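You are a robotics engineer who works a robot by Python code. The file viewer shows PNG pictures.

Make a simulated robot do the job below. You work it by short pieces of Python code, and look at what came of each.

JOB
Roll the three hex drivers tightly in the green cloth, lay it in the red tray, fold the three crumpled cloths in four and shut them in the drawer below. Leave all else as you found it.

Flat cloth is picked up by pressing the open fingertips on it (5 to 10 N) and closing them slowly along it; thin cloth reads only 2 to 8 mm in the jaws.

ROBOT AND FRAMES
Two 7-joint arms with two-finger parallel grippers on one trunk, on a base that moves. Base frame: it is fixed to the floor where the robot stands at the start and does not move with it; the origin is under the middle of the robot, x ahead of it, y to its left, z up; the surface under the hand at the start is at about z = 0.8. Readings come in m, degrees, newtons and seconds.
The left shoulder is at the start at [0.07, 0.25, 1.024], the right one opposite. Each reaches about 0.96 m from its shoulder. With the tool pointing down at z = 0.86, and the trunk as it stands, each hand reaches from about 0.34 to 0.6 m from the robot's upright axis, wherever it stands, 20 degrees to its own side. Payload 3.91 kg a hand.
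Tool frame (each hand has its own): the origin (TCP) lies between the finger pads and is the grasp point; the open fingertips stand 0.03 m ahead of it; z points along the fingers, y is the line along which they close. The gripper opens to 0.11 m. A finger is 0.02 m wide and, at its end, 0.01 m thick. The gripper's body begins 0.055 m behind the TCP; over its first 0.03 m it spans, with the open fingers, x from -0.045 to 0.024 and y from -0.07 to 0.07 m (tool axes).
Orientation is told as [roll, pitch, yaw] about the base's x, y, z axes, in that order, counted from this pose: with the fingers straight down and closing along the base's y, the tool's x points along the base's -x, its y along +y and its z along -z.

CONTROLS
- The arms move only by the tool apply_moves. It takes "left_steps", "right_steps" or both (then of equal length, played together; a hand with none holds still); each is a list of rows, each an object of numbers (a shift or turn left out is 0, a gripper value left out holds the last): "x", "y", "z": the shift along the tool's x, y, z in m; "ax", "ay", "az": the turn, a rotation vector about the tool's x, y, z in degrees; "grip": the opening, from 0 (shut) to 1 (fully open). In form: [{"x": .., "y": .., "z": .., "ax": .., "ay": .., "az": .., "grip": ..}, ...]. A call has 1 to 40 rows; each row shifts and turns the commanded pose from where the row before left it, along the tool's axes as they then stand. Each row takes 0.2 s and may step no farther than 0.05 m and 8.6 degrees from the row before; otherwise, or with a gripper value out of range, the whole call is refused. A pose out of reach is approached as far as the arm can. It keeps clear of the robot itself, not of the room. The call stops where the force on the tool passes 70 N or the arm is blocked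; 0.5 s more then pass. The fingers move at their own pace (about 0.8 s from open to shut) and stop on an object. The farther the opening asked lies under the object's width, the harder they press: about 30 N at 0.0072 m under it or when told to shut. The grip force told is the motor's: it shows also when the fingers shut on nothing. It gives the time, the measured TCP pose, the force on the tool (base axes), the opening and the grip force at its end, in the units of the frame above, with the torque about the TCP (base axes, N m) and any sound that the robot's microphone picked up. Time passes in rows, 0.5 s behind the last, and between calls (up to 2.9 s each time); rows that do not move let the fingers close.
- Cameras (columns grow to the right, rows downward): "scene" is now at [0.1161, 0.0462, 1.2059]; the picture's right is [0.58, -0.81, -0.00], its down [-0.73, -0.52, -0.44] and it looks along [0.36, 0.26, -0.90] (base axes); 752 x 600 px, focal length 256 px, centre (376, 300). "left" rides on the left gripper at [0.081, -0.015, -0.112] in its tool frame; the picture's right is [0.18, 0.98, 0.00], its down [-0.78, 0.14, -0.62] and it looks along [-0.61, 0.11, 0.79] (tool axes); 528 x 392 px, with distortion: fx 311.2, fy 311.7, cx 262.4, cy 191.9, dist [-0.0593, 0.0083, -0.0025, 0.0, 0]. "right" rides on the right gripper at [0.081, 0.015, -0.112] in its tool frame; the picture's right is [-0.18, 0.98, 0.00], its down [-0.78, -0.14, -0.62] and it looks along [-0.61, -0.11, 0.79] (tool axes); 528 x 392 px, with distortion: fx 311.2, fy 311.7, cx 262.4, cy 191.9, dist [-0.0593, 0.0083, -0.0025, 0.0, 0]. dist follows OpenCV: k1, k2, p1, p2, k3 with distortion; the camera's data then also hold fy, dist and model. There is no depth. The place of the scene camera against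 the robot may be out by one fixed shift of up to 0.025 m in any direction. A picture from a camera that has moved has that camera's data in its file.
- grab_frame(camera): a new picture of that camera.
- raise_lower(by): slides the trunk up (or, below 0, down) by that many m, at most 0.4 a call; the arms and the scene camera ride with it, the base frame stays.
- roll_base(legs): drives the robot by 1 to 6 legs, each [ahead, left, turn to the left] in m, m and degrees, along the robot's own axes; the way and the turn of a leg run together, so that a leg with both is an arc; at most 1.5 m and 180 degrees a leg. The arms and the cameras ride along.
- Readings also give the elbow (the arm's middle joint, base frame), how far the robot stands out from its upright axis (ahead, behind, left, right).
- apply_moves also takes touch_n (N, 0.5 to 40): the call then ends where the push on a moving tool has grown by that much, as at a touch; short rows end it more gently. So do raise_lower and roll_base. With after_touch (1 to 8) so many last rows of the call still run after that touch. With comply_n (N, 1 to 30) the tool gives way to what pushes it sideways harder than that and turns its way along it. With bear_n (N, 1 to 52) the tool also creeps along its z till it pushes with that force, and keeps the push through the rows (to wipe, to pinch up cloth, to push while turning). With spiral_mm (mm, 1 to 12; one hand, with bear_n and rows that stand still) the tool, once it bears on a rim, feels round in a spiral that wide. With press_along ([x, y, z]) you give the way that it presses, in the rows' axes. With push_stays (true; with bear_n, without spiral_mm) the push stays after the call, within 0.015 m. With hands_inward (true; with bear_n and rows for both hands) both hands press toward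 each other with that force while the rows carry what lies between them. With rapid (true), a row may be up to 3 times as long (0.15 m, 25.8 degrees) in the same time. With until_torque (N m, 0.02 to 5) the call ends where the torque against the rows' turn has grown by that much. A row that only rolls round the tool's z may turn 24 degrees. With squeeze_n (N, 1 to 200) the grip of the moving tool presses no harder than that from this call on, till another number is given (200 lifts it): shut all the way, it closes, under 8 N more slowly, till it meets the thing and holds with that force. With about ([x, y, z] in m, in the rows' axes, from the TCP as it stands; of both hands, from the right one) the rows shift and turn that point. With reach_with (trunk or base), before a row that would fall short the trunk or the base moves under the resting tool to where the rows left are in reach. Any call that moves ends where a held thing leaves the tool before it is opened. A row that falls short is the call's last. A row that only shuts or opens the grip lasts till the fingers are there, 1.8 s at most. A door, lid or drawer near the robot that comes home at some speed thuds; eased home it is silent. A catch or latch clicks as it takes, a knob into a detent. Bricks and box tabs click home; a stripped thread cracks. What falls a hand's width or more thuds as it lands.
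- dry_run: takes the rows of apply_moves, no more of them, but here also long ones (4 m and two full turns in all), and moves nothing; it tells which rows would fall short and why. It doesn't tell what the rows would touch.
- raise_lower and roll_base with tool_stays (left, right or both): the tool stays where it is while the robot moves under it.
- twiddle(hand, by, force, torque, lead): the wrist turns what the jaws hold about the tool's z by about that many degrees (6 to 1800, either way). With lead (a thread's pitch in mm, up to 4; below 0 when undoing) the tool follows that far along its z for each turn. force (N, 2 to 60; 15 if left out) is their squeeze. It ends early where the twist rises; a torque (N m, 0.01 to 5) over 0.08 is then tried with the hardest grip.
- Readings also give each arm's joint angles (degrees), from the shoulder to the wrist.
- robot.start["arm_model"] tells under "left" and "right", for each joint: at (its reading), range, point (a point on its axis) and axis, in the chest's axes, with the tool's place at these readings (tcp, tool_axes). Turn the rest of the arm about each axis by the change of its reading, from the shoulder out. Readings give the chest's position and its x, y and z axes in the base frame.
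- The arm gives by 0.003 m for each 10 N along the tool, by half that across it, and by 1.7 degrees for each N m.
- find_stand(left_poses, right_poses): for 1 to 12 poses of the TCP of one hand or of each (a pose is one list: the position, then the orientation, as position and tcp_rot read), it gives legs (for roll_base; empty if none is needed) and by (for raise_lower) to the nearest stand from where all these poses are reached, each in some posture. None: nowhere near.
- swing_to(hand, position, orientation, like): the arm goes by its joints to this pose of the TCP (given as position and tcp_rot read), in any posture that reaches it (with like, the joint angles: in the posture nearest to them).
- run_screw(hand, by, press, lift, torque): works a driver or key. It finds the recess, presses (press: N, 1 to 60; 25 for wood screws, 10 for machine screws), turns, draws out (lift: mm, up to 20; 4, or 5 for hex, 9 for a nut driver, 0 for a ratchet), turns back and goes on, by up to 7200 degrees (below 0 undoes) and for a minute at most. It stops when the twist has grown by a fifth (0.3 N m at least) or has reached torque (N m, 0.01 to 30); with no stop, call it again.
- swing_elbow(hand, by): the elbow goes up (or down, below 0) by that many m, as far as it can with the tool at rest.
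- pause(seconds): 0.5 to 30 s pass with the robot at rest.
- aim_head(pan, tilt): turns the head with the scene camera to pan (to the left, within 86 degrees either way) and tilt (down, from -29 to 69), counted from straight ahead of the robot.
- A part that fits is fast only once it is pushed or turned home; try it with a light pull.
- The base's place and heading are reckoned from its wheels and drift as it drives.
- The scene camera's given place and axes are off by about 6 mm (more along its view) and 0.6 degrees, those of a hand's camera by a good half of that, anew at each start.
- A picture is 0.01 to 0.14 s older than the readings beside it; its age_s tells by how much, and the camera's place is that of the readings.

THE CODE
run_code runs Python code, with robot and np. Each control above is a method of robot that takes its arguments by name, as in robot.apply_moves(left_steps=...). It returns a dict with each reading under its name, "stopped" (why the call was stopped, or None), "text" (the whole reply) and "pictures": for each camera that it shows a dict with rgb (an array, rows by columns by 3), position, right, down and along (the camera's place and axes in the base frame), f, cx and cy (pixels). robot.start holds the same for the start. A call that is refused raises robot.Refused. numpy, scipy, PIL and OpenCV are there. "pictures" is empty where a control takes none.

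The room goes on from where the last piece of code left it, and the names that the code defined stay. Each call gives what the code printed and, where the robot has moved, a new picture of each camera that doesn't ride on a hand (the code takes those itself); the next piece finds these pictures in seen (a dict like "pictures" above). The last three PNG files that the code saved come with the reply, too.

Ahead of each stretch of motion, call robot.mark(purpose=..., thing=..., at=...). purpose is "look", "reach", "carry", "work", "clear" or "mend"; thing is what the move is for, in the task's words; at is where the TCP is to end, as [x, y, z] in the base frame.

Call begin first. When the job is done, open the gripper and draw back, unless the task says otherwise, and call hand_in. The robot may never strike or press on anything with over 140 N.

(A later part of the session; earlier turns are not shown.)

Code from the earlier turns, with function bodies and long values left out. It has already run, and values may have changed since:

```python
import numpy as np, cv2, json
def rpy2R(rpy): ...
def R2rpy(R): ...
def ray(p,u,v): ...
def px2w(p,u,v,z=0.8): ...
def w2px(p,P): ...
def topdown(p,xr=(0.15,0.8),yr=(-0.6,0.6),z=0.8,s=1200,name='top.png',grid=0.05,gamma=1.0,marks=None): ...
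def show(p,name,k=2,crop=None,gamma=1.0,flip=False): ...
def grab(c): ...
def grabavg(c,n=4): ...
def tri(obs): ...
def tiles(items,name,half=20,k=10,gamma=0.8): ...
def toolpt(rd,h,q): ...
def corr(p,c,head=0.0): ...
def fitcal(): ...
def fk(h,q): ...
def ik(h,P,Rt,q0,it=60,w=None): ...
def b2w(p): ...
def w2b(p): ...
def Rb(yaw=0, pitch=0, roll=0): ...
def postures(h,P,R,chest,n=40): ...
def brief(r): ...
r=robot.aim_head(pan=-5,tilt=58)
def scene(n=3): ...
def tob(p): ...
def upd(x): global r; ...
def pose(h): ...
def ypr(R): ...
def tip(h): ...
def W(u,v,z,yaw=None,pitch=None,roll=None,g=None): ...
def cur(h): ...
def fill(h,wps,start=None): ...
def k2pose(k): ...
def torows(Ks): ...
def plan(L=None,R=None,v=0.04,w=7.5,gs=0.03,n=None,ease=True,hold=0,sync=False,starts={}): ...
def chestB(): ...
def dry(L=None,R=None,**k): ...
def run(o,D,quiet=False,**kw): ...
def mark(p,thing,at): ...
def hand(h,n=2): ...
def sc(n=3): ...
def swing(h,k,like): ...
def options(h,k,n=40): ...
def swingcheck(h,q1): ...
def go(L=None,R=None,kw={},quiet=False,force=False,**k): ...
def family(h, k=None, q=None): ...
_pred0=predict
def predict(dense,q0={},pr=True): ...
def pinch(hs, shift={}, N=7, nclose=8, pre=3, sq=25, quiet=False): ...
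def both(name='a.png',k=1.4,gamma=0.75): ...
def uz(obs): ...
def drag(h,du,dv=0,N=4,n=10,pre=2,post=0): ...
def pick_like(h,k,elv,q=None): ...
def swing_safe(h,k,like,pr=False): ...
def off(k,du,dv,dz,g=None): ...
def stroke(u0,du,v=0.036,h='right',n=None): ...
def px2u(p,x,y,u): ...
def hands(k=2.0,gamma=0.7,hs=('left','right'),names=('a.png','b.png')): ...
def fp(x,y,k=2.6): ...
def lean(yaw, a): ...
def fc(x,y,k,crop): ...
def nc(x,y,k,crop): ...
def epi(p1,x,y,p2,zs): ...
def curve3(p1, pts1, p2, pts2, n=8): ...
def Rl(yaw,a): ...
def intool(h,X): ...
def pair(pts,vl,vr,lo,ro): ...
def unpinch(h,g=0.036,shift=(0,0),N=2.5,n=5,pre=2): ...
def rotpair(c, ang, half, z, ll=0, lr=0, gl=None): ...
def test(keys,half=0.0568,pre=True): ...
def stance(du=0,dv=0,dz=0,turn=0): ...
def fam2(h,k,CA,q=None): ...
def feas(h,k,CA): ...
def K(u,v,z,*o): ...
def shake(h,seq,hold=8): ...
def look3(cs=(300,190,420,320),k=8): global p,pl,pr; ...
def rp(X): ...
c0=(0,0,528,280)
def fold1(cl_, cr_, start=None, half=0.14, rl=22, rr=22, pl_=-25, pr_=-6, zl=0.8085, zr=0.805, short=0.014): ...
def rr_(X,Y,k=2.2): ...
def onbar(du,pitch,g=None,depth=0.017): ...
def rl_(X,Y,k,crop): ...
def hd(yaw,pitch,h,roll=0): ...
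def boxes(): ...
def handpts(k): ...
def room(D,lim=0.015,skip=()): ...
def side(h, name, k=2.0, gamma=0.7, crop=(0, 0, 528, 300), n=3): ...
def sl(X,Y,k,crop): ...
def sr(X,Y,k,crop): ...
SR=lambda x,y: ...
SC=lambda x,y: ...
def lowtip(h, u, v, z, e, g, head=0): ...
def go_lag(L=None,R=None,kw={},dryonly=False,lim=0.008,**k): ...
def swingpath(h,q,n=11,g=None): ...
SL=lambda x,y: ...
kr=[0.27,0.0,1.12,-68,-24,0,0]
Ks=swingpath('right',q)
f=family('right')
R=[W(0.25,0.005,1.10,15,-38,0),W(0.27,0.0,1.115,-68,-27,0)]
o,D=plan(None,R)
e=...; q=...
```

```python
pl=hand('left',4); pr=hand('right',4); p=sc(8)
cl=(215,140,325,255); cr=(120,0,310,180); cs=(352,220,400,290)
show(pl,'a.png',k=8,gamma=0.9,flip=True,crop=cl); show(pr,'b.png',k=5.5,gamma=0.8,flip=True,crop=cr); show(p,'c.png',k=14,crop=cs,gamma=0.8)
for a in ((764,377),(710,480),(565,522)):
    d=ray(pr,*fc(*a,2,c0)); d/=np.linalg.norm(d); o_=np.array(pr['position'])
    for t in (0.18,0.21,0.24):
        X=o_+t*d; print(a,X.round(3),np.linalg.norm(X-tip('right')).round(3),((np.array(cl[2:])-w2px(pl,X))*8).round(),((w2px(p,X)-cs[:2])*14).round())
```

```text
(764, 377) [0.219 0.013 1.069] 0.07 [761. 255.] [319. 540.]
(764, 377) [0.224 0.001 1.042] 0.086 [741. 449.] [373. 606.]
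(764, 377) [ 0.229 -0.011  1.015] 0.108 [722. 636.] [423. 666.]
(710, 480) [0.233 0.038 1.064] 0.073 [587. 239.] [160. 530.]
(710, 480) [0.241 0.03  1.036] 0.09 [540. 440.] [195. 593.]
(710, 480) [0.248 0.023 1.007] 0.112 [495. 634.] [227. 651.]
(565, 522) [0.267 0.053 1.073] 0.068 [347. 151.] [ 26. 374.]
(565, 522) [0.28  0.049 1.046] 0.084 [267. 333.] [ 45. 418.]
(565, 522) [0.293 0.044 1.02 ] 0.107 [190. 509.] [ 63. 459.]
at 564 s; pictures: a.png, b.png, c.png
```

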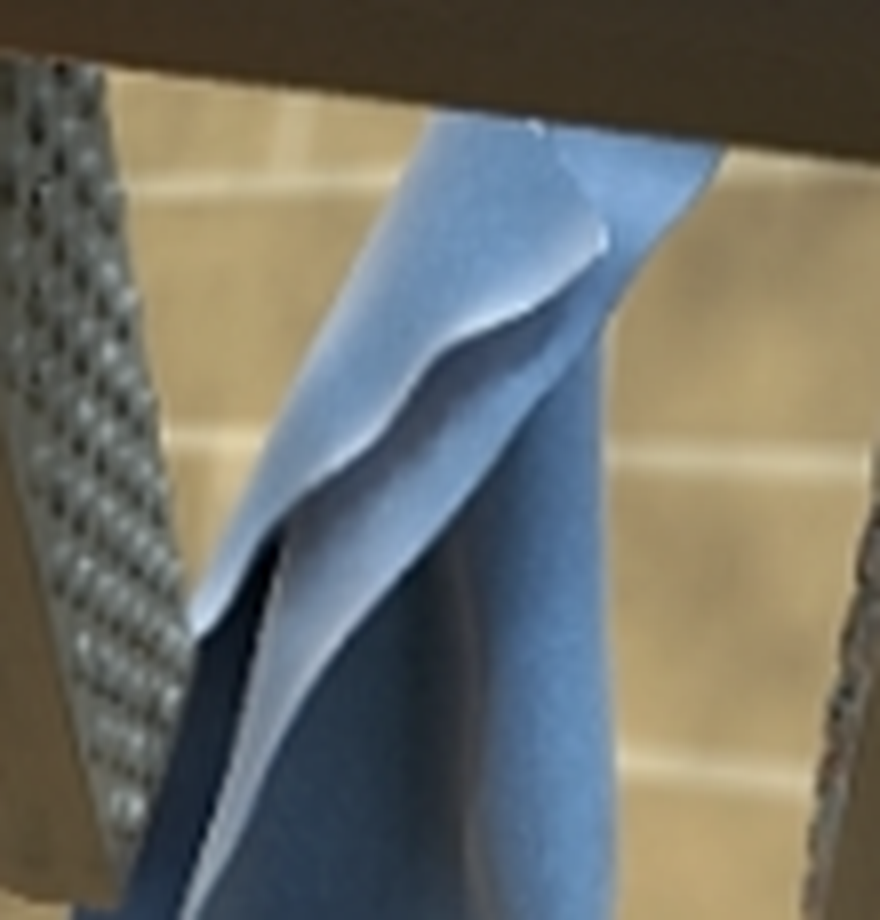

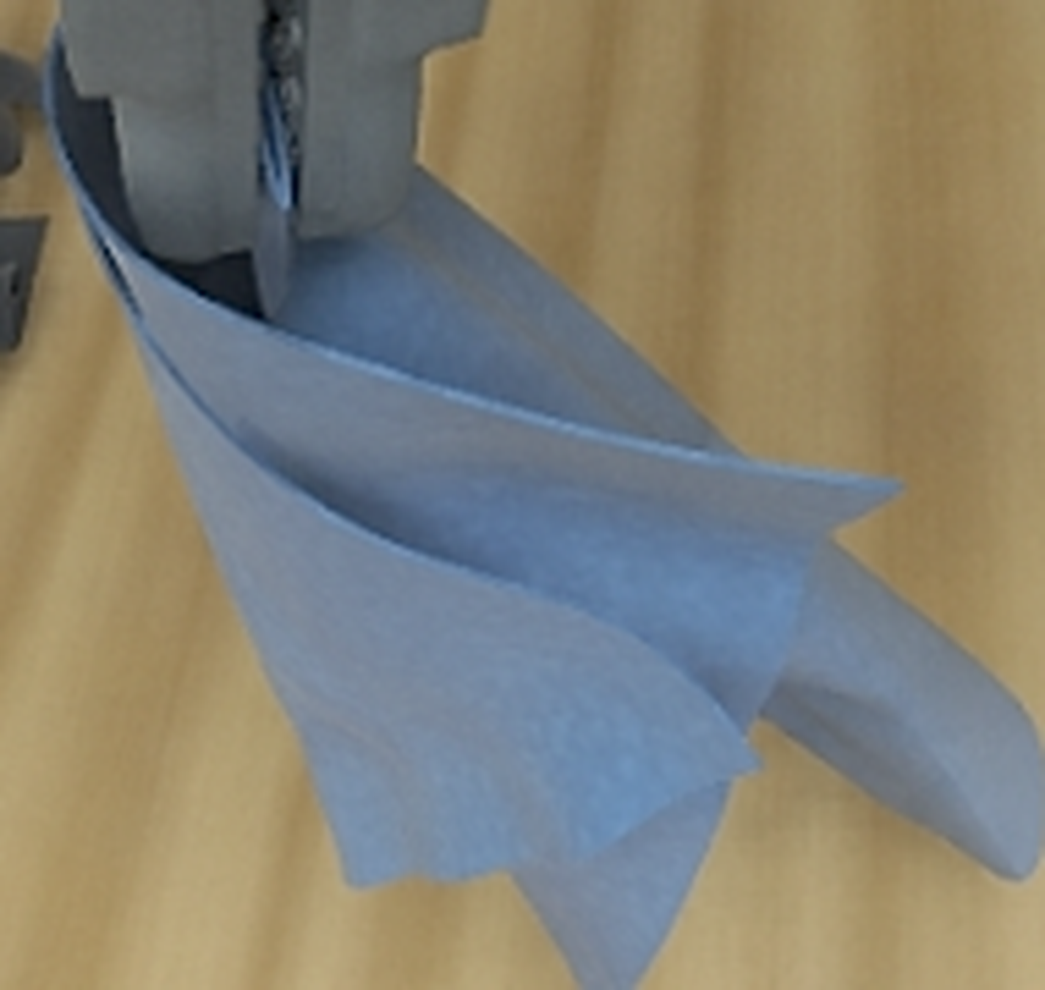

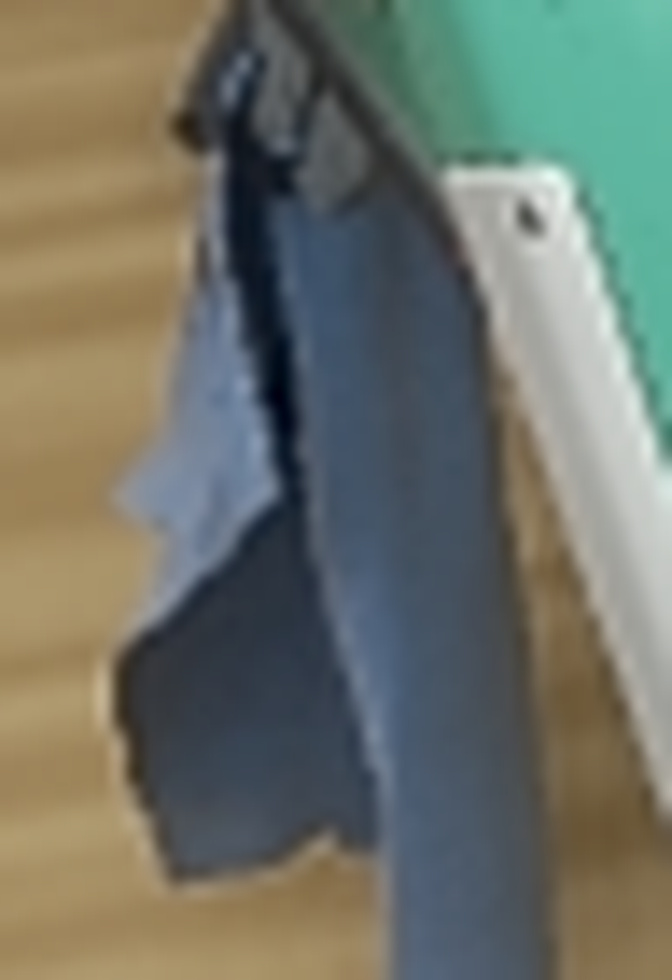

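```python
cl=(240,20,345,130); cs=(352,255,400,305)
show(pl,'a.png',k=9,gamma=0.9,flip=True,crop=cl); show(p,'c.png',k=18,crop=cs,gamma=0.7)
print(tri([(pl,*fc(392,471,2,c0)),(p,*nc(175,882,14,(352,220)))]))
print(tri([(pl,*fc(426,478,2,c0)),(p,*nc(175,882,14,(352,220)))]))
print(tri([(pl,*fc(440,458,2,c0)),(p,*nc(330,835,14,(352,220)))]))
print(tri([(pl,*fc(535,490,2,c0)),(p,*nc(580,697,7,(300,200)))]))
```

```text
(array([0.31893578, 0.02122657, 0.83539506]), [array([-0.5, -0.4]), array([-0.2, -0.2])])
(array([0.30405799, 0.01858414, 0.84148801]), [array([5.5, 4.7]), array([1.7, 2.1])])
(array([ 0.31715202, -0.01898695,  0.83956622]), [array([0.7, 0.6]), array([0.2, 0.3])])
(array([ 0.23639173, -0.01835085,  0.84164749]), [array([-1.8, -1.4]), array([-0.4, -0.7])])
at 564 s; pictures: a.png, c.png
```

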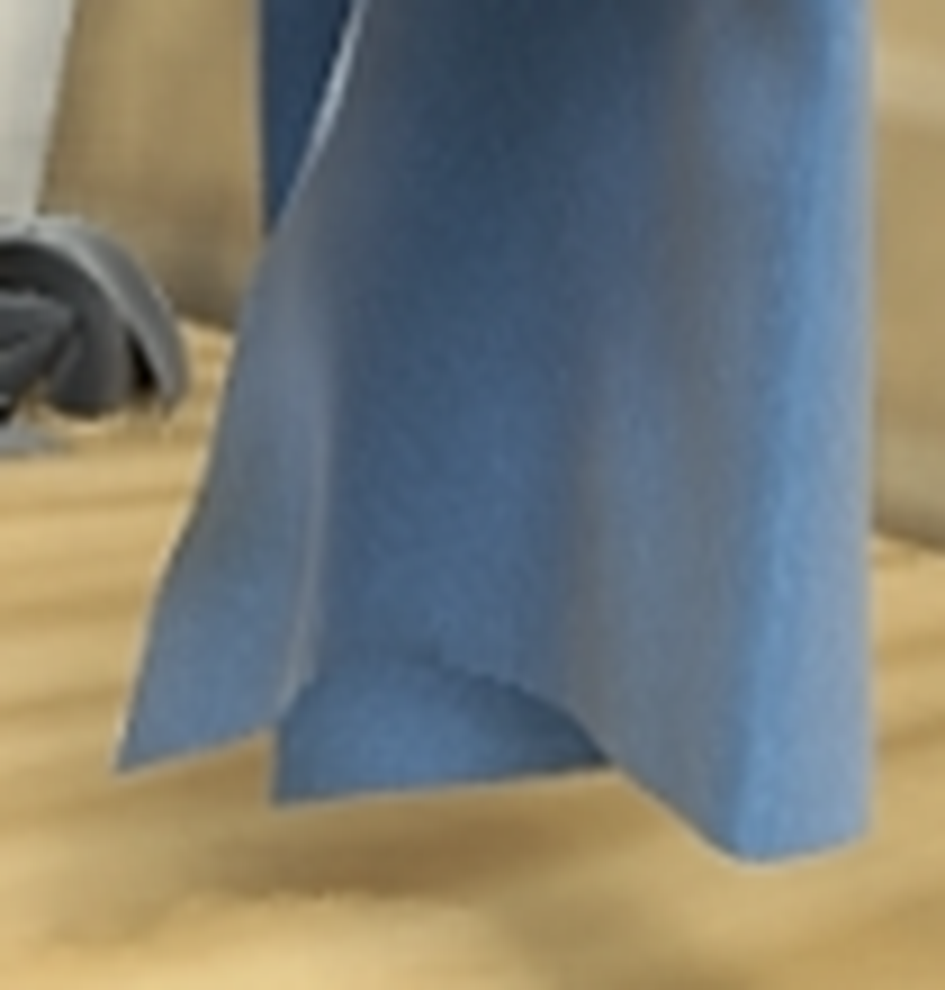

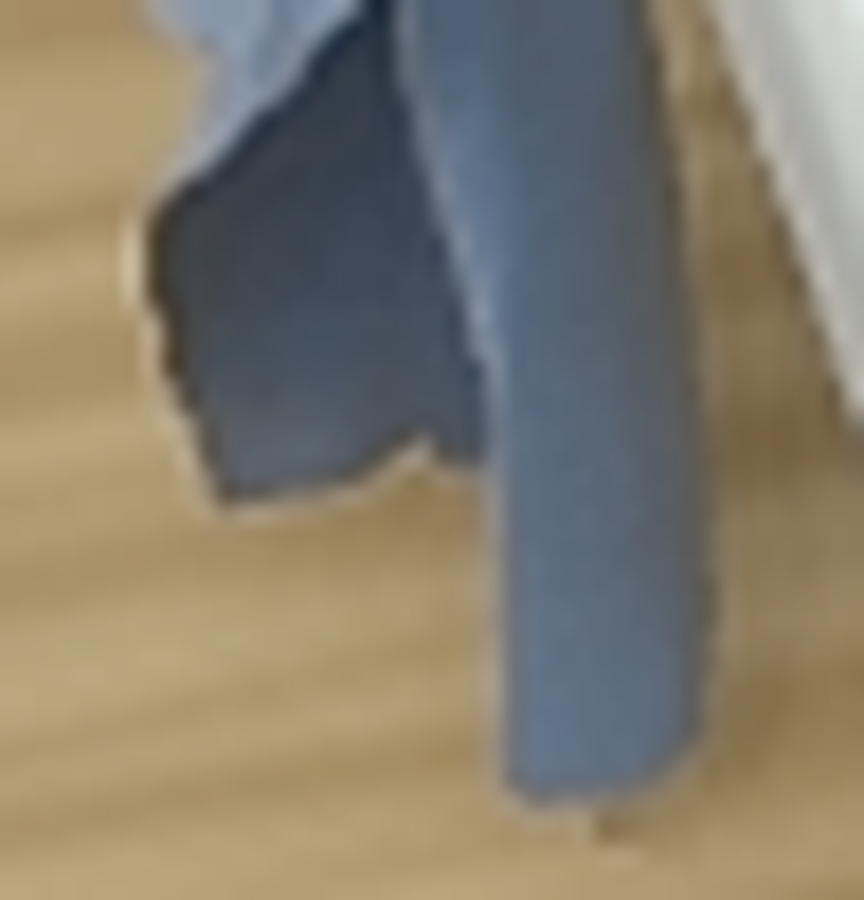

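```python
R=[W(0.33,0.0,1.185,-68,-30,0)]
L=[W(0.27,0.15,0.96,*lean(-72,-58)),W(0.368,0.075,0.945,*lean(-86,-57),0.042)]
o,D=dry(L,R,v=0.03); room(D,0.03)
mark('mend','corner of the blue cloth',[0.375,0.005,0.915])
go(L,R,v=0.03,hold=8)
pl=hand('left',4); p=sc(8)
cl=(170,50,360,250); cs=(335,230,405,300)
show(pl,'a.png',k=5,gamma=0.8,flip=True,crop=cl); show(p,'c.png',k=13,crop=cs,gamma=0.7)
```

```text
11 rows: every row is in reach
 model left err 0.0001 elbow v 0.44 0.7 zmin 1.18 j6 31 end [0.18 0.44 1.34] [  86.   21. -141.   68.   39.   31.   47.]
 model right err 0.0001 elbow v -0.07 -0.07 zmin 1.05 j6 112 end [-0.02 -0.07  1.1 ] [  40.  -13.  -19.   99.   -4. -111.   79.]
  shelf distance 0.288
  left {}
  right {}
  hands apart 0.187 11
t=567.5 stop=None base=[-0.2985, 0.1901, -18.6] chest z=1.3836
 left: P[0.3661 0.0987 0.9609] tip[0.3677 0.0735 0.9447] rpy[  0.3 -57.4 -86.6] F[-0.4 -0.2  0. ] op=0.0417 gf=0.1 el[0.18 0.46 1.33] q[  84   24 -134   70   29   28   52]
 right: P[ 0.3153 -0.0006  1.211 ] tip[ 0.3303 -0.0004  1.185 ] rpy[ 28.2 -10.5 -70.4] F[ 0.2 -0.9 -0.8] op=0.0021 gf=30.5 el[-0.02 -0.06  1.1 ] q[  40  -14  -19  100   -4 -112   78]
  | left joints allow a turn about the tool's z of: [280.0, -130.0]
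  | right joints allow a turn about the tool's z of: [10.0, -310.0]
  | stops so far: 1
at 568 s; pictures: scene, a.png, c.png
```

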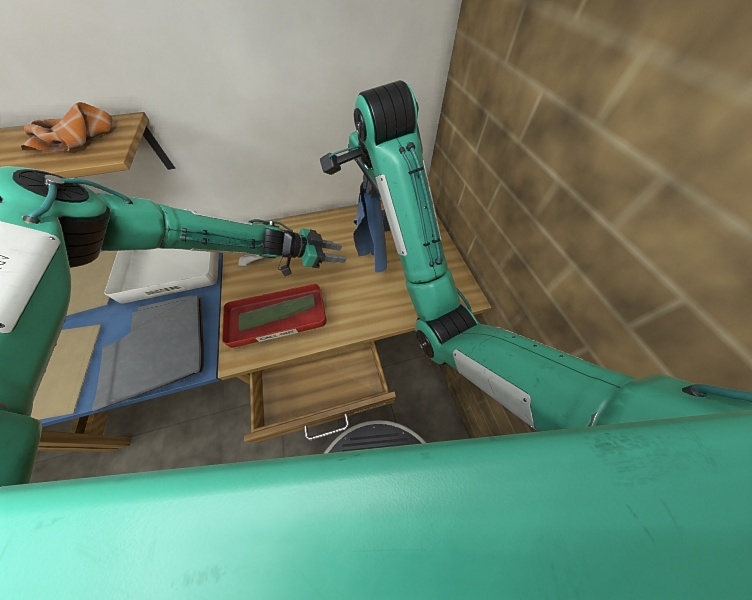

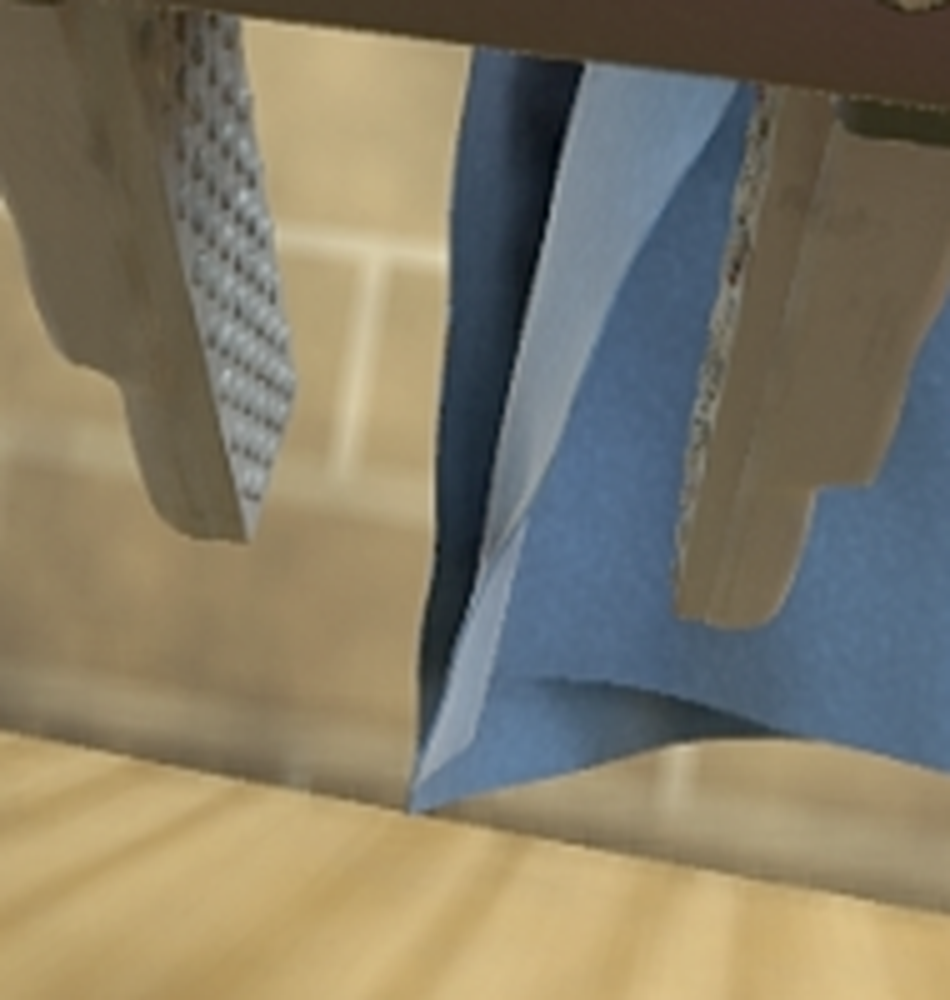

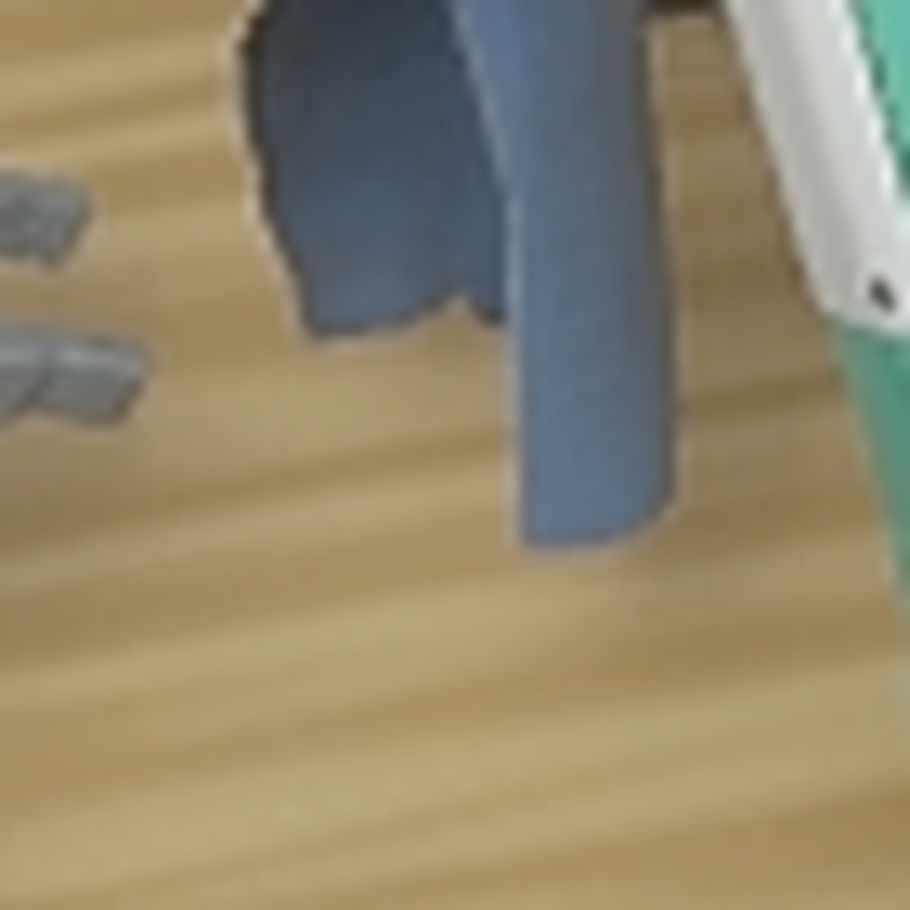

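```python
X,e=tri([(pl,*fc(415,783,5,cl)),(p,*nc(310,338,13,cs))]); print(X.round(4),e)
print(tri([(pl,*fc(473,738,5,cl)),(p,*nc(390,330,13,cs))]))
print(tri([(pl,*fc(410,813,5,cl)),(p,*nc(480,322,13,cs))]))
print('edge',curve3(pl,[fc(*a,5,cl) for a in [(415,783),(455,650),(490,565)]],p,[nc(*a,13,cs) for a in [(310,338),(290,270),(265,200),(248,100)]],4).round(4))
print('dark edge',curve3(pl,[fc(*a,5,cl) for a in [(410,813),(420,650),(437,500),(450,220)]],p,[nc(*a,13,cs) for a in [(470,305),(440,200),(400,0)]],4).round(4))
```

```text
[0.3805 0.0209 0.9036] [array([0.8, 0.9]), array([0.1, 0.2])]
(array([0.37581943, 0.00118979, 0.9067216 ]), [array([0.1, 0.2]), array([0., 0.])])
(array([ 0.38854523, -0.02584691,  0.88744857]), [array([0.3, 0.3]), array([0. , 0.1])])
edge [[0.3805 0.0209 0.9036 0.5473]
 [0.3781 0.0223 0.9137 0.0322]
 [0.3761 0.0238 0.9242 0.0346]
 [0.3734 0.0253 0.9345 0.0205]]
dark edge [[ 0.39   -0.024   0.8895  1.8197]
 [ 0.3896 -0.0187  0.9208  0.0058]
 [ 0.3908 -0.0141  0.9531  0.0065]
 [ 0.3934 -0.0106  0.985   0.0273]]
at 568 s; pictures: none, as the robot has not moved
```

```python
go([W(0.3745,0.04,0.93,*lean(-90,-57)),W(0.3765,0.0055,0.9135,*lean(-92,-57))],None,v=0.022)
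pl=hand('left',2); show(pl,'a.png',k=4,gamma=0.8,flip=True,crop=cl)
go([W(0.3765,0.0055,0.9135,g=0)],None,n=2,hold=1)
pl=hand('left',2); show(pl,'b.png',k=4,gamma=0.8,flip=True,crop=cl)
print([(e.round(2).tolist(),q[4:].round().tolist()) for q,e in family('left')])
```

```text
t=569.1 stop=None base=[-0.2985, 0.1901, -18.6] chest z=1.3837
 left: P[0.3771 0.0299 0.9305] tip[0.3762 0.0048 0.9141] rpy[ -0.3 -56.8 -91.6] F[-0.3 -0.6 -0.1] op=0.0417 gf=0.0 el[0.17 0.39 1.28] q[  76   14 -128   52   14   35   64]
 right: P[ 0.3151 -0.0008  1.2112] tip[ 0.3301 -0.0005  1.1852] rpy[ 28.2 -10.5 -70.4] F[ 0.8 -0.7 -0.8] op=0.0021 gf=29.4 el[-0.02 -0.06  1.1 ] q[  40  -14  -19  100   -4 -112   78]
  | left joints allow a turn about the tool's z of: [270.0, -120.0]
  | stops so far: 1
t=570.9 stop=None base=[-0.2985, 0.1901, -18.6] chest z=1.3837
 left: P[0.3776 0.0317 0.9307] tip[0.3767 0.0066 0.9143] rpy[ -0.6 -56.9 -91.4] F[-0.2 -0.4 -0.2] op=0.0018 gf=29.6 el[0.17 0.39 1.28] q[  76   14 -128   52   14   36   64]
 right: P[ 0.3153 -0.0009  1.2111] tip[ 0.3302 -0.0007  1.1851] rpy[ 28.2 -10.5 -70.4] F[ 0.6 -0.8 -0.9] op=0.0021 gf=29.9 el[-0.02 -0.06  1.1 ] q[  40  -14  -19  100   -4 -112   78]
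  | left joints allow a turn about the tool's z of: [270.0, -120.0]
  | stops so far: 1
[([0.08, 0.4, 1.11], [-84.0, 56.0, 102.0]), ([0.09, 0.4, 1.12], [-78.0, 53.0, 101.0]), ([0.1, 0.41, 1.14], [-72.0, 50.0, 100.0]), ([0.11, 0.42, 1.15], [-65.0, 48.0, 99.0]), ([0.12, 0.42, 1.16], [-58.0, 45.0, 97.0]), ([0.13, 0.42, 1.17], [-51.0, 43.0, 95.0]), ([0.14, 0.42, 1.19], [-45.0, 41.0, 92.0]), ([0.14, 0.42, 1.2], [-37.0, 40.0, 89.0]), ([0.15, 0.42, 1.21], [-30.0, 38.0, 86.0]), ([0.16, 0.42, 1.22], [-23.0, 37.0, 83.0]), ([0.16, 0.41, 1.23], [-16.0, 37.0, 79.0]), ([0.17, 0.41, 1.24], [-8.0, 36.0, 76.0]), ([0.17, 0.4, 1.25], [-1.0, 36.0, 72.0]), ([0.17, 0.39, 1.26], [7.0, 36.0, 68.0]), ([0.18, 0.38, 1.27], [14.0, 36.0, 64.0]), ([0.18, 0.38, 1.28], [22.0, 37.0, 61.0]), ([0.18, 0.37, 1.29], [29.0, 38.0, 57.0]), ([0.18, 0.35, 1.3], [37.0, 39.0, 54.0]), ([0.18, 0.35, 1.3], [40.0, 40.0, 53.0])]
at 571 s; pictures: scene, a.png, b.png
```

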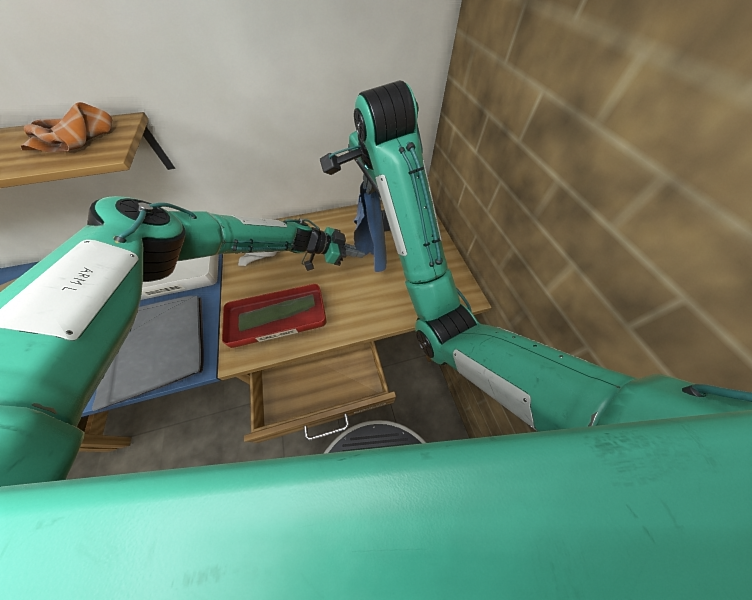

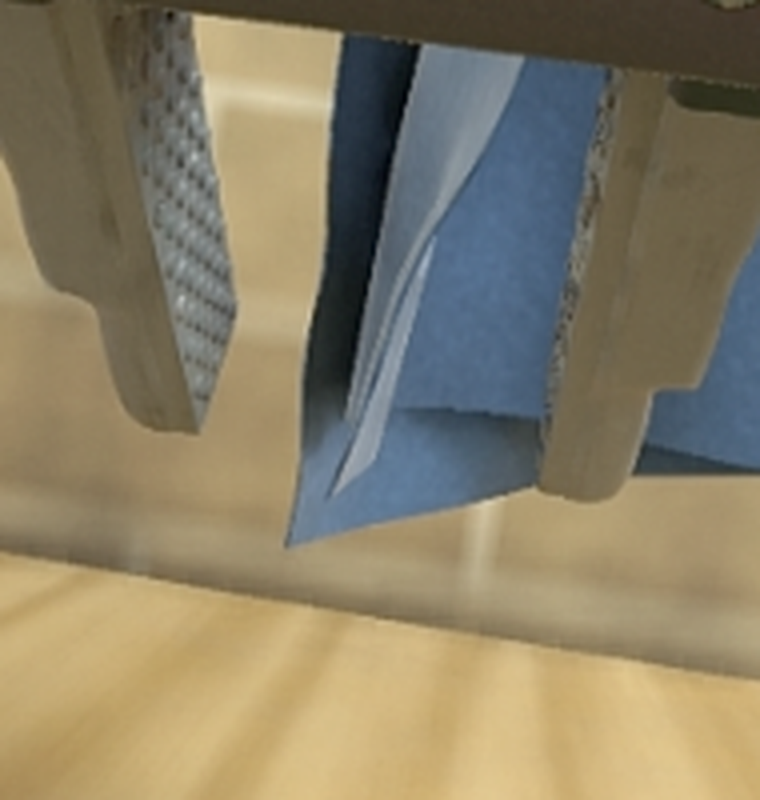

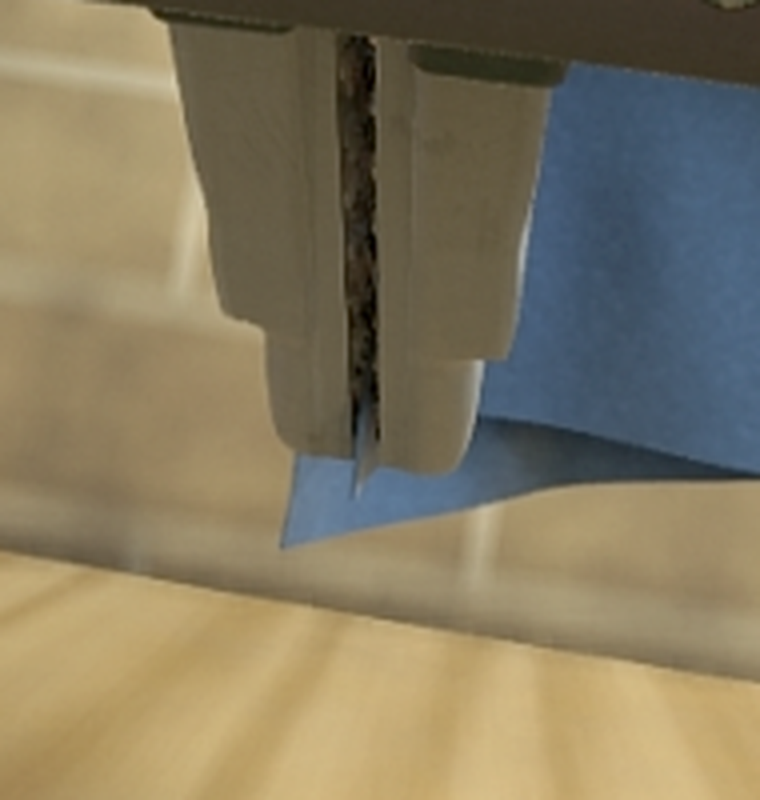

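```python
R=[W(0.27,-0.02,1.11,-50,-38,0,0),W(0.215,-0.02,1.04,-28,-50,0,0.0),W(0.175,-0.005,0.99,-10,-62,0,0.042),W(0.15,0.02,0.96,*lean(5,-72),0.042)]
o,D=dry(None,R); print(np.linalg.norm(D['right'][:,:3]-tip('left'),axis=1).round(3),D['right'][:,6].round(3)); room(D)
kl=[0.33,0.05,1.21,-168,-35,-15,0]
ql,e=pick_like('left',kl,0.47,[80,27,-78,106,50,-82,-72]); ql,_=ik('left',*(lambda C,A,P,R_:(A.T@(P-C),A.T@R_))(*chestB(),*k2pose(np.array(kl))),[80,27,-80,106,51,-81,-84]); print(ql.round())
Ks=swingpath('left',ql); print(Ks.round(3)); room({'left':Ks,'right':[D['right'][-1]]*len(Ks)})
```

```text
13 rows: every row is in reach
 model right err 0.0 elbow v -0.25 -0.07 zmin 1.0 j6 112 end [-0.33 -0.25  1.01] [ -2.  23. -51. 116. -45. -46.  62.]
[0.275 0.265 0.248 0.231 0.219 0.212 0.208 0.207 0.208 0.211 0.216 0.222
 0.228 0.232] [0.    0.    0.    0.    0.    0.    0.    0.    0.011 0.031 0.042 0.042
 0.042 0.042]
  right {}
[ 81.  27. -79. 106.  51. -81. -84.]
[[   0.375    0.006    0.917  -93.384    2.987  -56.782    0.   ]
 [   0.393   -0.018    0.942  -89.945  -13.236  -58.132    0.   ]
 [   0.409   -0.034    0.97   -87.729  -27.358  -56.169    0.   ]
 [   0.419   -0.042    1.     -89.321  -36.947  -51.963    0.   ]
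 [   0.425   -0.045    1.029  -94.739  -42.162  -46.674    0.   ]
 [   0.423   -0.041    1.059 -103.071  -44.131  -41.069    0.   ]
 [   0.416   -0.033    1.089 -113.504  -43.915  -35.541    0.   ]
 [   0.401   -0.02     1.119 -125.504  -42.328  -30.228    0.   ]
 [   0.382   -0.002    1.149 -138.734  -39.992  -25.112    0.   ]
 [   0.358    0.022    1.179 -152.962  -37.409  -20.085    0.   ]
 [   0.33     0.05     1.21  -168.     -35.     -15.       0.   ]]
  left {}
  right {}
  hands apart 0.158 0
at 571 s; pictures: scene
```

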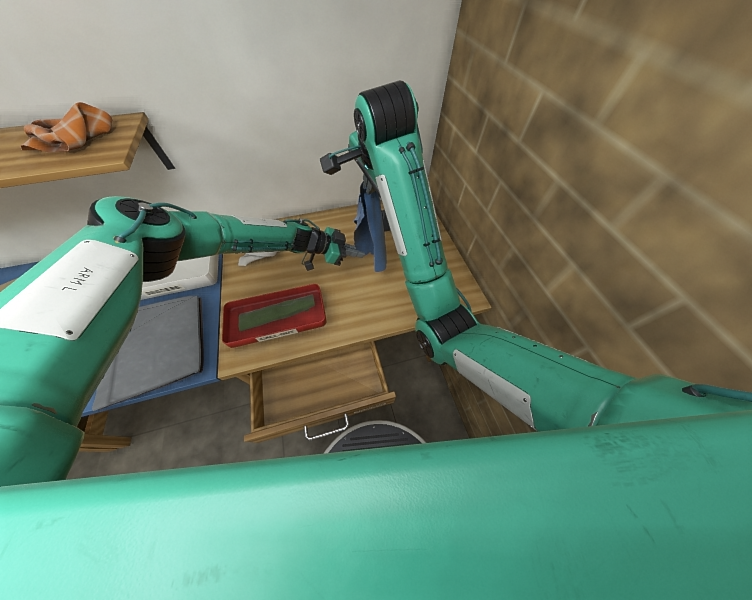

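```python
R[-1]=W(0.16,0.03,0.96,*lean(0,-72),0.042)
mark('mend','blue cloth',[0.16,0.03,0.96])
go(None,R,quiet=True)
mark('work','blue cloth',kl[:3])
swing_safe('left',kl,ql); upd(robot.pause(seconds=1.0))
look3((300,190,420,320),8)
```

```text
swing: tip z min 0.916 u 0.33 0.42 v -0.04 0.05 elbow v 0.38 z 1.28
Traceback (most recent call last):
  File "code228", line 5, in <module>
    swing_safe('left',kl,ql); upd(robot.pause(seconds=1.0))
    ~~~~~~~~~~^^^^^^^^^^^^^^
  File "code48", line 12, in swing_safe
    return swing(h,k,like)
  File "code9", line 86, in swing
    x=upd(robot.swing_to(hand=h,position=[float(a) for a in b2w(P)],orientation=[float(a) for a in R2rpy(RB@R)],like=[float(a) for a in like])); brief(x); return x
          ~~~~~~~~~~~~~~^^^^^^^^^^^^^^^^^^^^^^^^^^^^^^^^^^^^^^^^^^^^^^^^^^^^^^^^^^^^^^^^^^^^^^^^^^^^^^^^^^^^^^^^^^^^^^^^^^^^^^^^^^^^^^^^^^^^^^
Refused: it found no way there; nothing moved
at 574 s; pictures: scene
```

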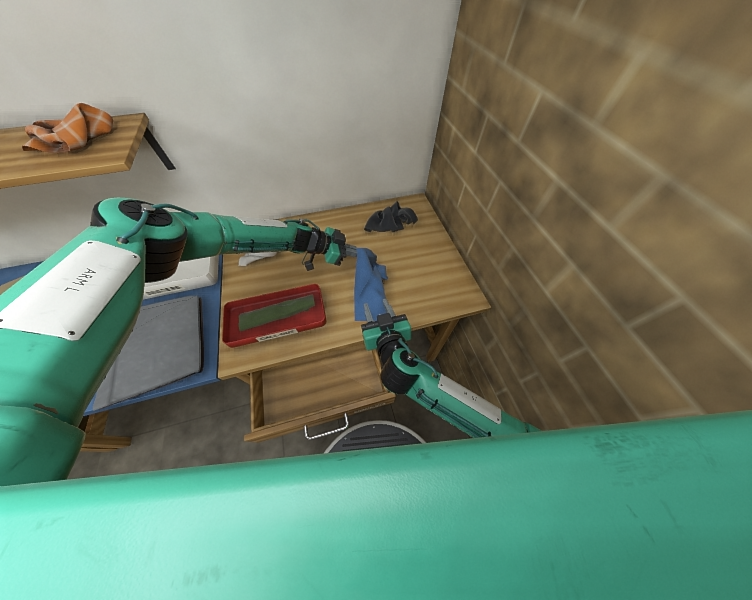

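```python
brief(r)
Ks=swingpath('left',ql,n=9)
L=[list(k) for k in Ks[1:]]
o,D=dry(L,None,v=0.03,w=6); room({'left':D['left'],'right':[cur('right')]*len(D['left'])})
C,A=chestB(); q=np.array(r['left_joint angles'])
for k in D['left'][::1]:
    P,R_=k2pose(k); q,e=ik('left',A.T@(P-C),A.T@R_,q); print(q.round(),round(e,4))
```

```text
t=574.1 stop=None base=[-0.2985, 0.1901, -18.6] chest z=1.3841
 left: P[0.3776 0.0312 0.9298] tip[0.3767 0.0061 0.9134] rpy[ -0.6 -56.9 -91.4] F[-0.4 -0.1 -0.2] op=0.0018 gf=29.9 el[0.17 0.39 1.28] q[  76   13 -128   52   14   36   64]
 right: P[0.1311 0.0306 0.9686] tip[0.1596 0.0305 0.9592] rpy[ -0.5 -71.8   0.3] F[ 0.4 -1.9 -0.8] op=0.0417 gf=0.0 el[-0.32 -0.22  1.  ] q[ -2  18 -52 113 -49 -51  64]
  | right joints allow a turn about the tool's z of: [120.0, -310.0]
  | stops so far: 1
24 rows: every row is in reach
 model left err 0.0002 elbow v 0.32 0.41 zmin 1.27 j6 37 end [0.09 0.34 1.65] [ 134.    4. -146.  106.   74.  -26.  -51.]
  shelf distance 0.325
  left {}
  right {}
  hands apart 0.147 1
[  75.   13. -128.   50.   14.   37.   65.] 0.0001
[  75.   13. -127.   51.   14.   35.   63.] 0.0002
[  75.   14. -126.   53.   14.   31.   60.] 0.0
[  75.   15. -123.   56.   14.   27.   56.] 0.0
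[  75.   15. -120.   58.   13.   22.   51.] 0.0
[  75.   16. -118.   60.   12.   18.   47.] 0.0
[  75.   17. -115.   62.   11.   13.   43.] 0.0
[  76.   17. -114.   65.    9.    7.   40.] 0.0
[  77.   18. -113.   68.    7.    0.   37.] 0.0
[  81.   17. -116.   72.    6.   -6.   36.] 0.0
[  85.   16. -120.   75.    6.  -12.   35.] 0.0
[  91.   15. -125.   78.    8.  -16.   34.] 0.0
[  96.   12. -131.   81.   12.  -19.   32.] 0.0
[ 101.   10. -136.   84.   15.  -20.   31.] 0.0
[ 106.    7. -140.   86.   18.  -21.   29.] 0.0
[ 111.    5. -144.   89.   21.  -21.   27.] 0.0
[ 115.    3. -146.   91.   27.  -21.   21.] 0.0
[ 117.    3. -146.   93.   35.  -22.    9.] 0.0
[ 120.    3. -146.   95.   42.  -22.   -1.] 0.0
[ 123.    3. -146.   98.   49.  -23.  -11.] 0.0
[ 125.    3. -146.  100.   55.  -24.  -21.] 0.0
[ 128.    4. -146.  102.   62.  -24.  -31.] 0.0
[ 131.    4. -146.  104.   67.  -25.  -40.] 0.0
[ 133.    4. -146.  105.   72.  -26.  -47.] 0.0
[ 134.    4. -146.  106.   74.  -26.  -51.] 0.0001
at 574 s; pictures: scene
```

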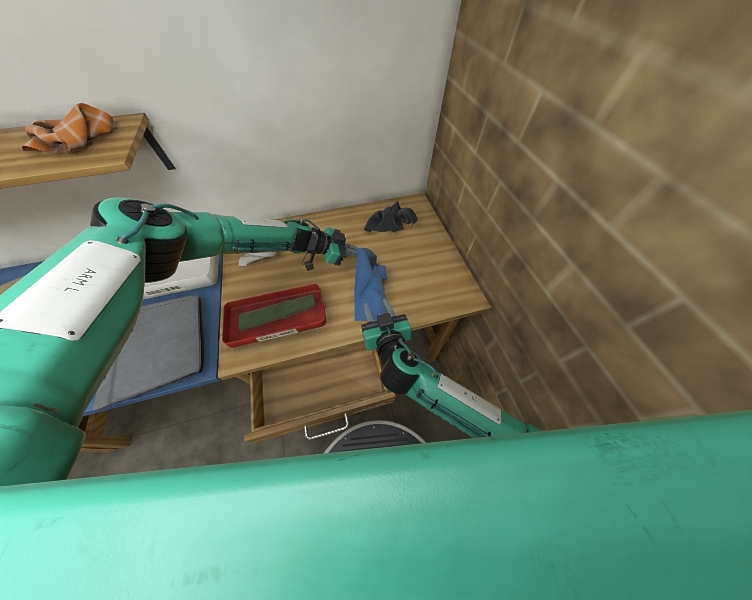

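```python
def ikb(h,k,q0):
    C,A=chestB(); P,R_=k2pose(np.array(k,float)); return ik(h,A.T@(P-C),A.T@R_,q0)[0]
done=False
for kl in ([0.33,0.05,1.21,-155,-35,-15,0],[0.34,0.04,1.19,-140,-38,-22,0],[0.37,0.02,1.14,-125,-40,-28,0],[0.39,0.0,1.06,-105,-40,-38,0]):
    ql=ikb('left',kl,[75,25,-78,100,40,-70,-50])
    try:
        swing_safe('left',kl,ql); done=True; print('went',kl); break
    except robot.Refused as ex: print(kl,ql.round(),ex)
if done:
    upd(robot.pause(seconds=1.0)); look3((300,190,420,320),8)
```

```text
swing: tip z min 0.916 u 0.33 0.43 v -0.04 0.05 elbow v 0.38 z 1.28
[0.33, 0.05, 1.21, -155, -35, -15, 0] [ 84.  27. -83. 106.  52. -79. -70.] it found no way there; nothing moved
swing: tip z min 0.916 u 0.34 0.41 v -0.04 0.04 elbow v 0.38 z 1.28
[0.34, 0.04, 1.19, -140, -38, -22, 0] [ 77.  29. -79. 106.  45. -71. -58.] it found no way there; nothing moved
swing: tip z min 0.916 u 0.37 0.41 v -0.05 0.02 elbow v 0.38 z 1.26
[0.37, 0.02, 1.14, -125, -40, -28, 0] [ 69.  28. -77.  99.  39. -60. -49.] it found no way there; nothing moved
swing: tip z min 0.916 u 0.37 0.4 v -0.05 0.01 elbow v 0.38 z 1.19
t=577.5 stop=None base=[-0.2985, 0.1901, -18.6] chest z=1.3829
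 left: P[0.374  0.0188 1.0781] tip[0.3893 0.0005 1.0599] rpy[  50.8  -16.8 -127. ] F[-0.1 -0.7 -0.2] op=0.0018 gf=29.6 el[0.13 0.48 1.19] q[ 58  26 -72  90  39 -43 -40]
 right: P[0.1313 0.0299 0.9688] tip[0.1598 0.0298 0.9596] rpy[ -0.6 -72.2   0.3] F[ 0.9 -1.8 -0.8] op=0.0417 gf=0.2 el[-0.32 -0.22  1.  ] q[ -2  18 -52 113 -50 -51  64]
  | stops so far: 1
went [0.39, 0.0, 1.06, -105, -40, -38, 0]
at 580 s; pictures: scene, a.png, b.png, c.png
```

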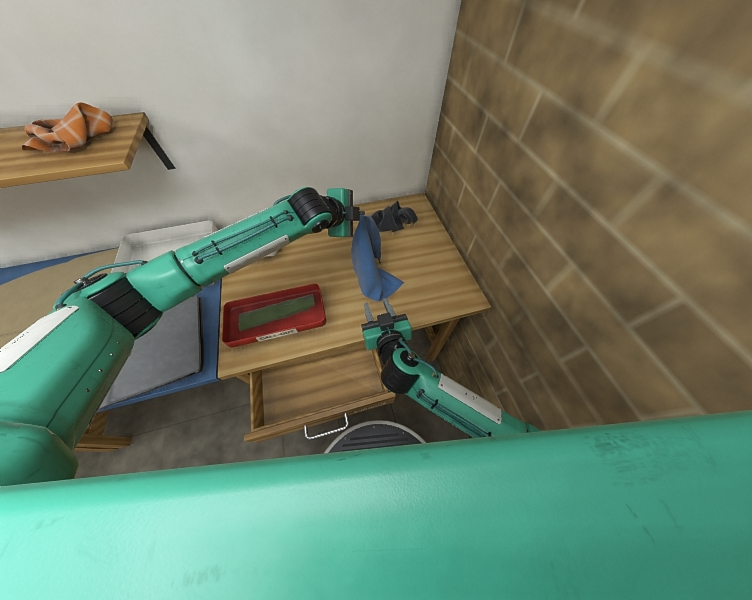

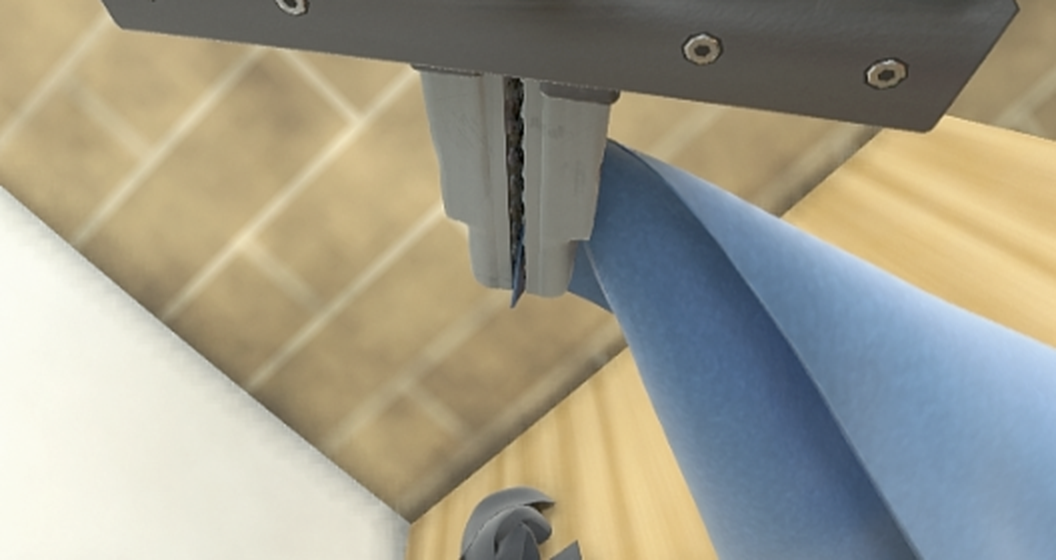

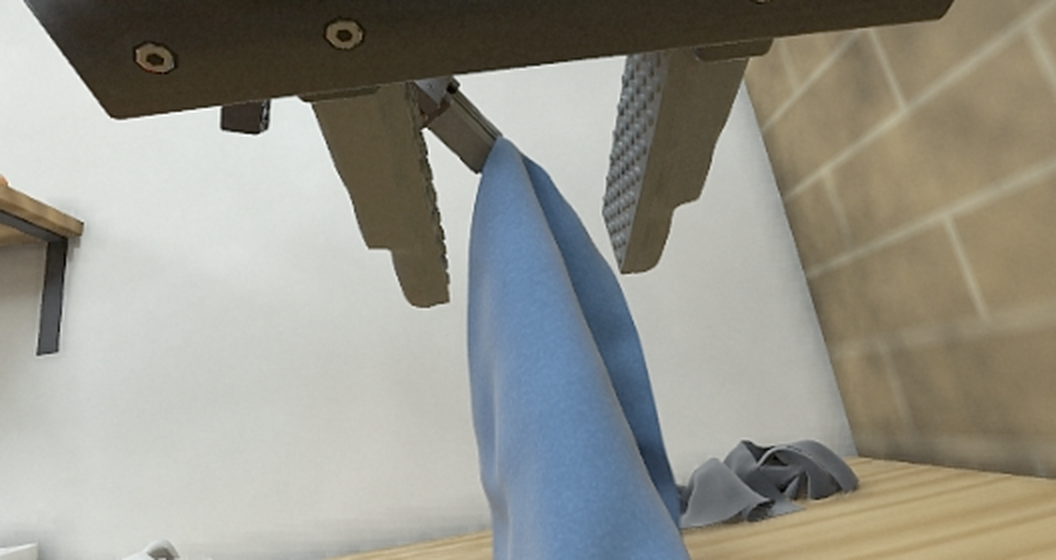

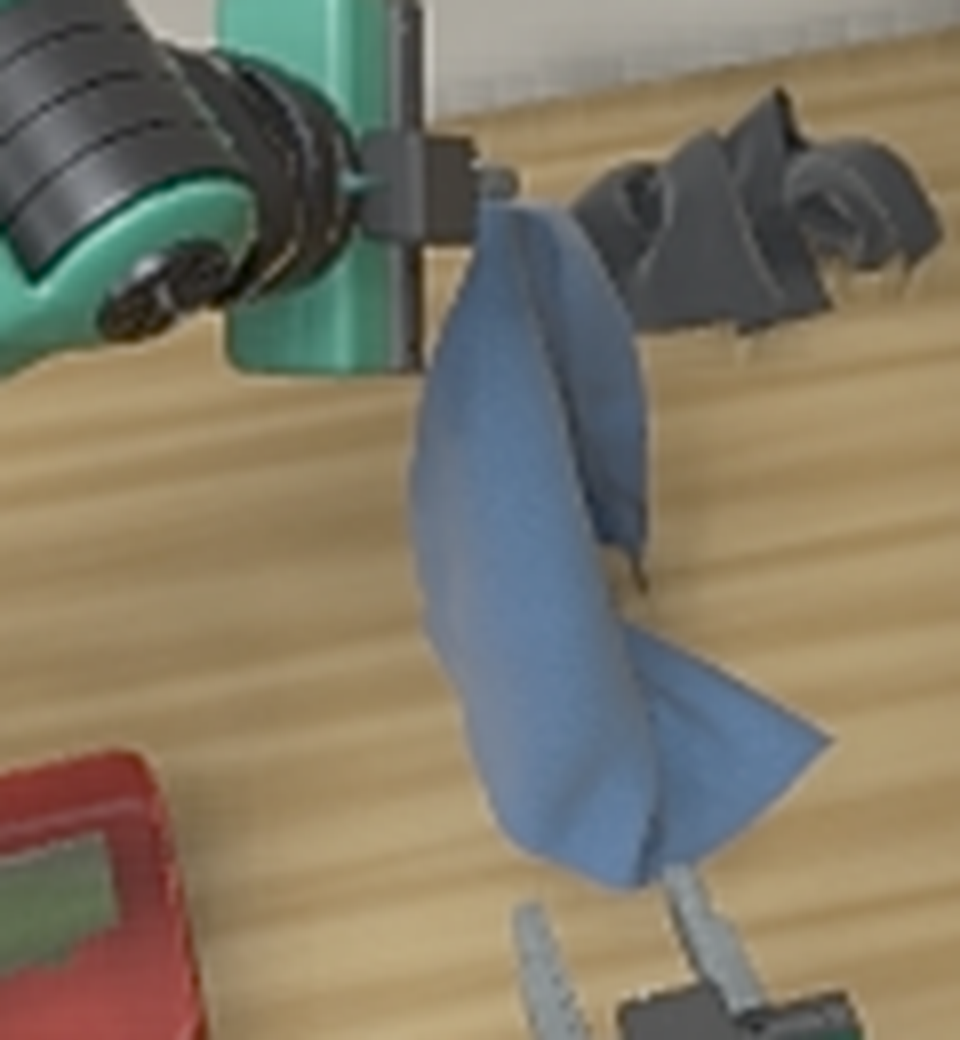

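```python
L=[W(0.36,0.03,1.14,-135,-38,-25),W(0.33,0.055,1.21,-168,-35,-15)]
dry(L); go(L,None,v=0.03,hold=9)
look3((300,190,420,320),8)
```

```text
11 rows: every row is in reach
 model left err 0.0001 elbow v 0.47 0.48 zmin 1.19 j6 76 end [0.18 0.48 1.37] [ 87.  28. -86. 106.  54. -76. -81.]
  shelf distance 0.353
t=583.7 stop=None base=[-0.2985, 0.1901, -18.6] chest z=1.3829
 left: P[0.3136 0.0636 1.234 ] tip[0.3303 0.0558 1.2103] rpy[  22.4   31.2 -166.6] F[-0.1 -0.8 -0.3] op=0.0018 gf=30.3 el[0.18 0.48 1.36] q[ 87  28 -85 107  54 -77 -82]
 right: P[0.1313 0.0299 0.9689] tip[0.1598 0.0298 0.9597] rpy[ -0.7 -72.2   0.4] F[ 0.9 -1.9 -0.7] op=0.0417 gf=0.1 el[-0.32 -0.22  1.  ] q[ -2  18 -52 113 -50 -51  64]
  | left joints allow a turn about the tool's z of: [120.0, -310.0]
  | stops so far: 1
at 584 s; pictures: scene, a.png, b.png, c.png
```

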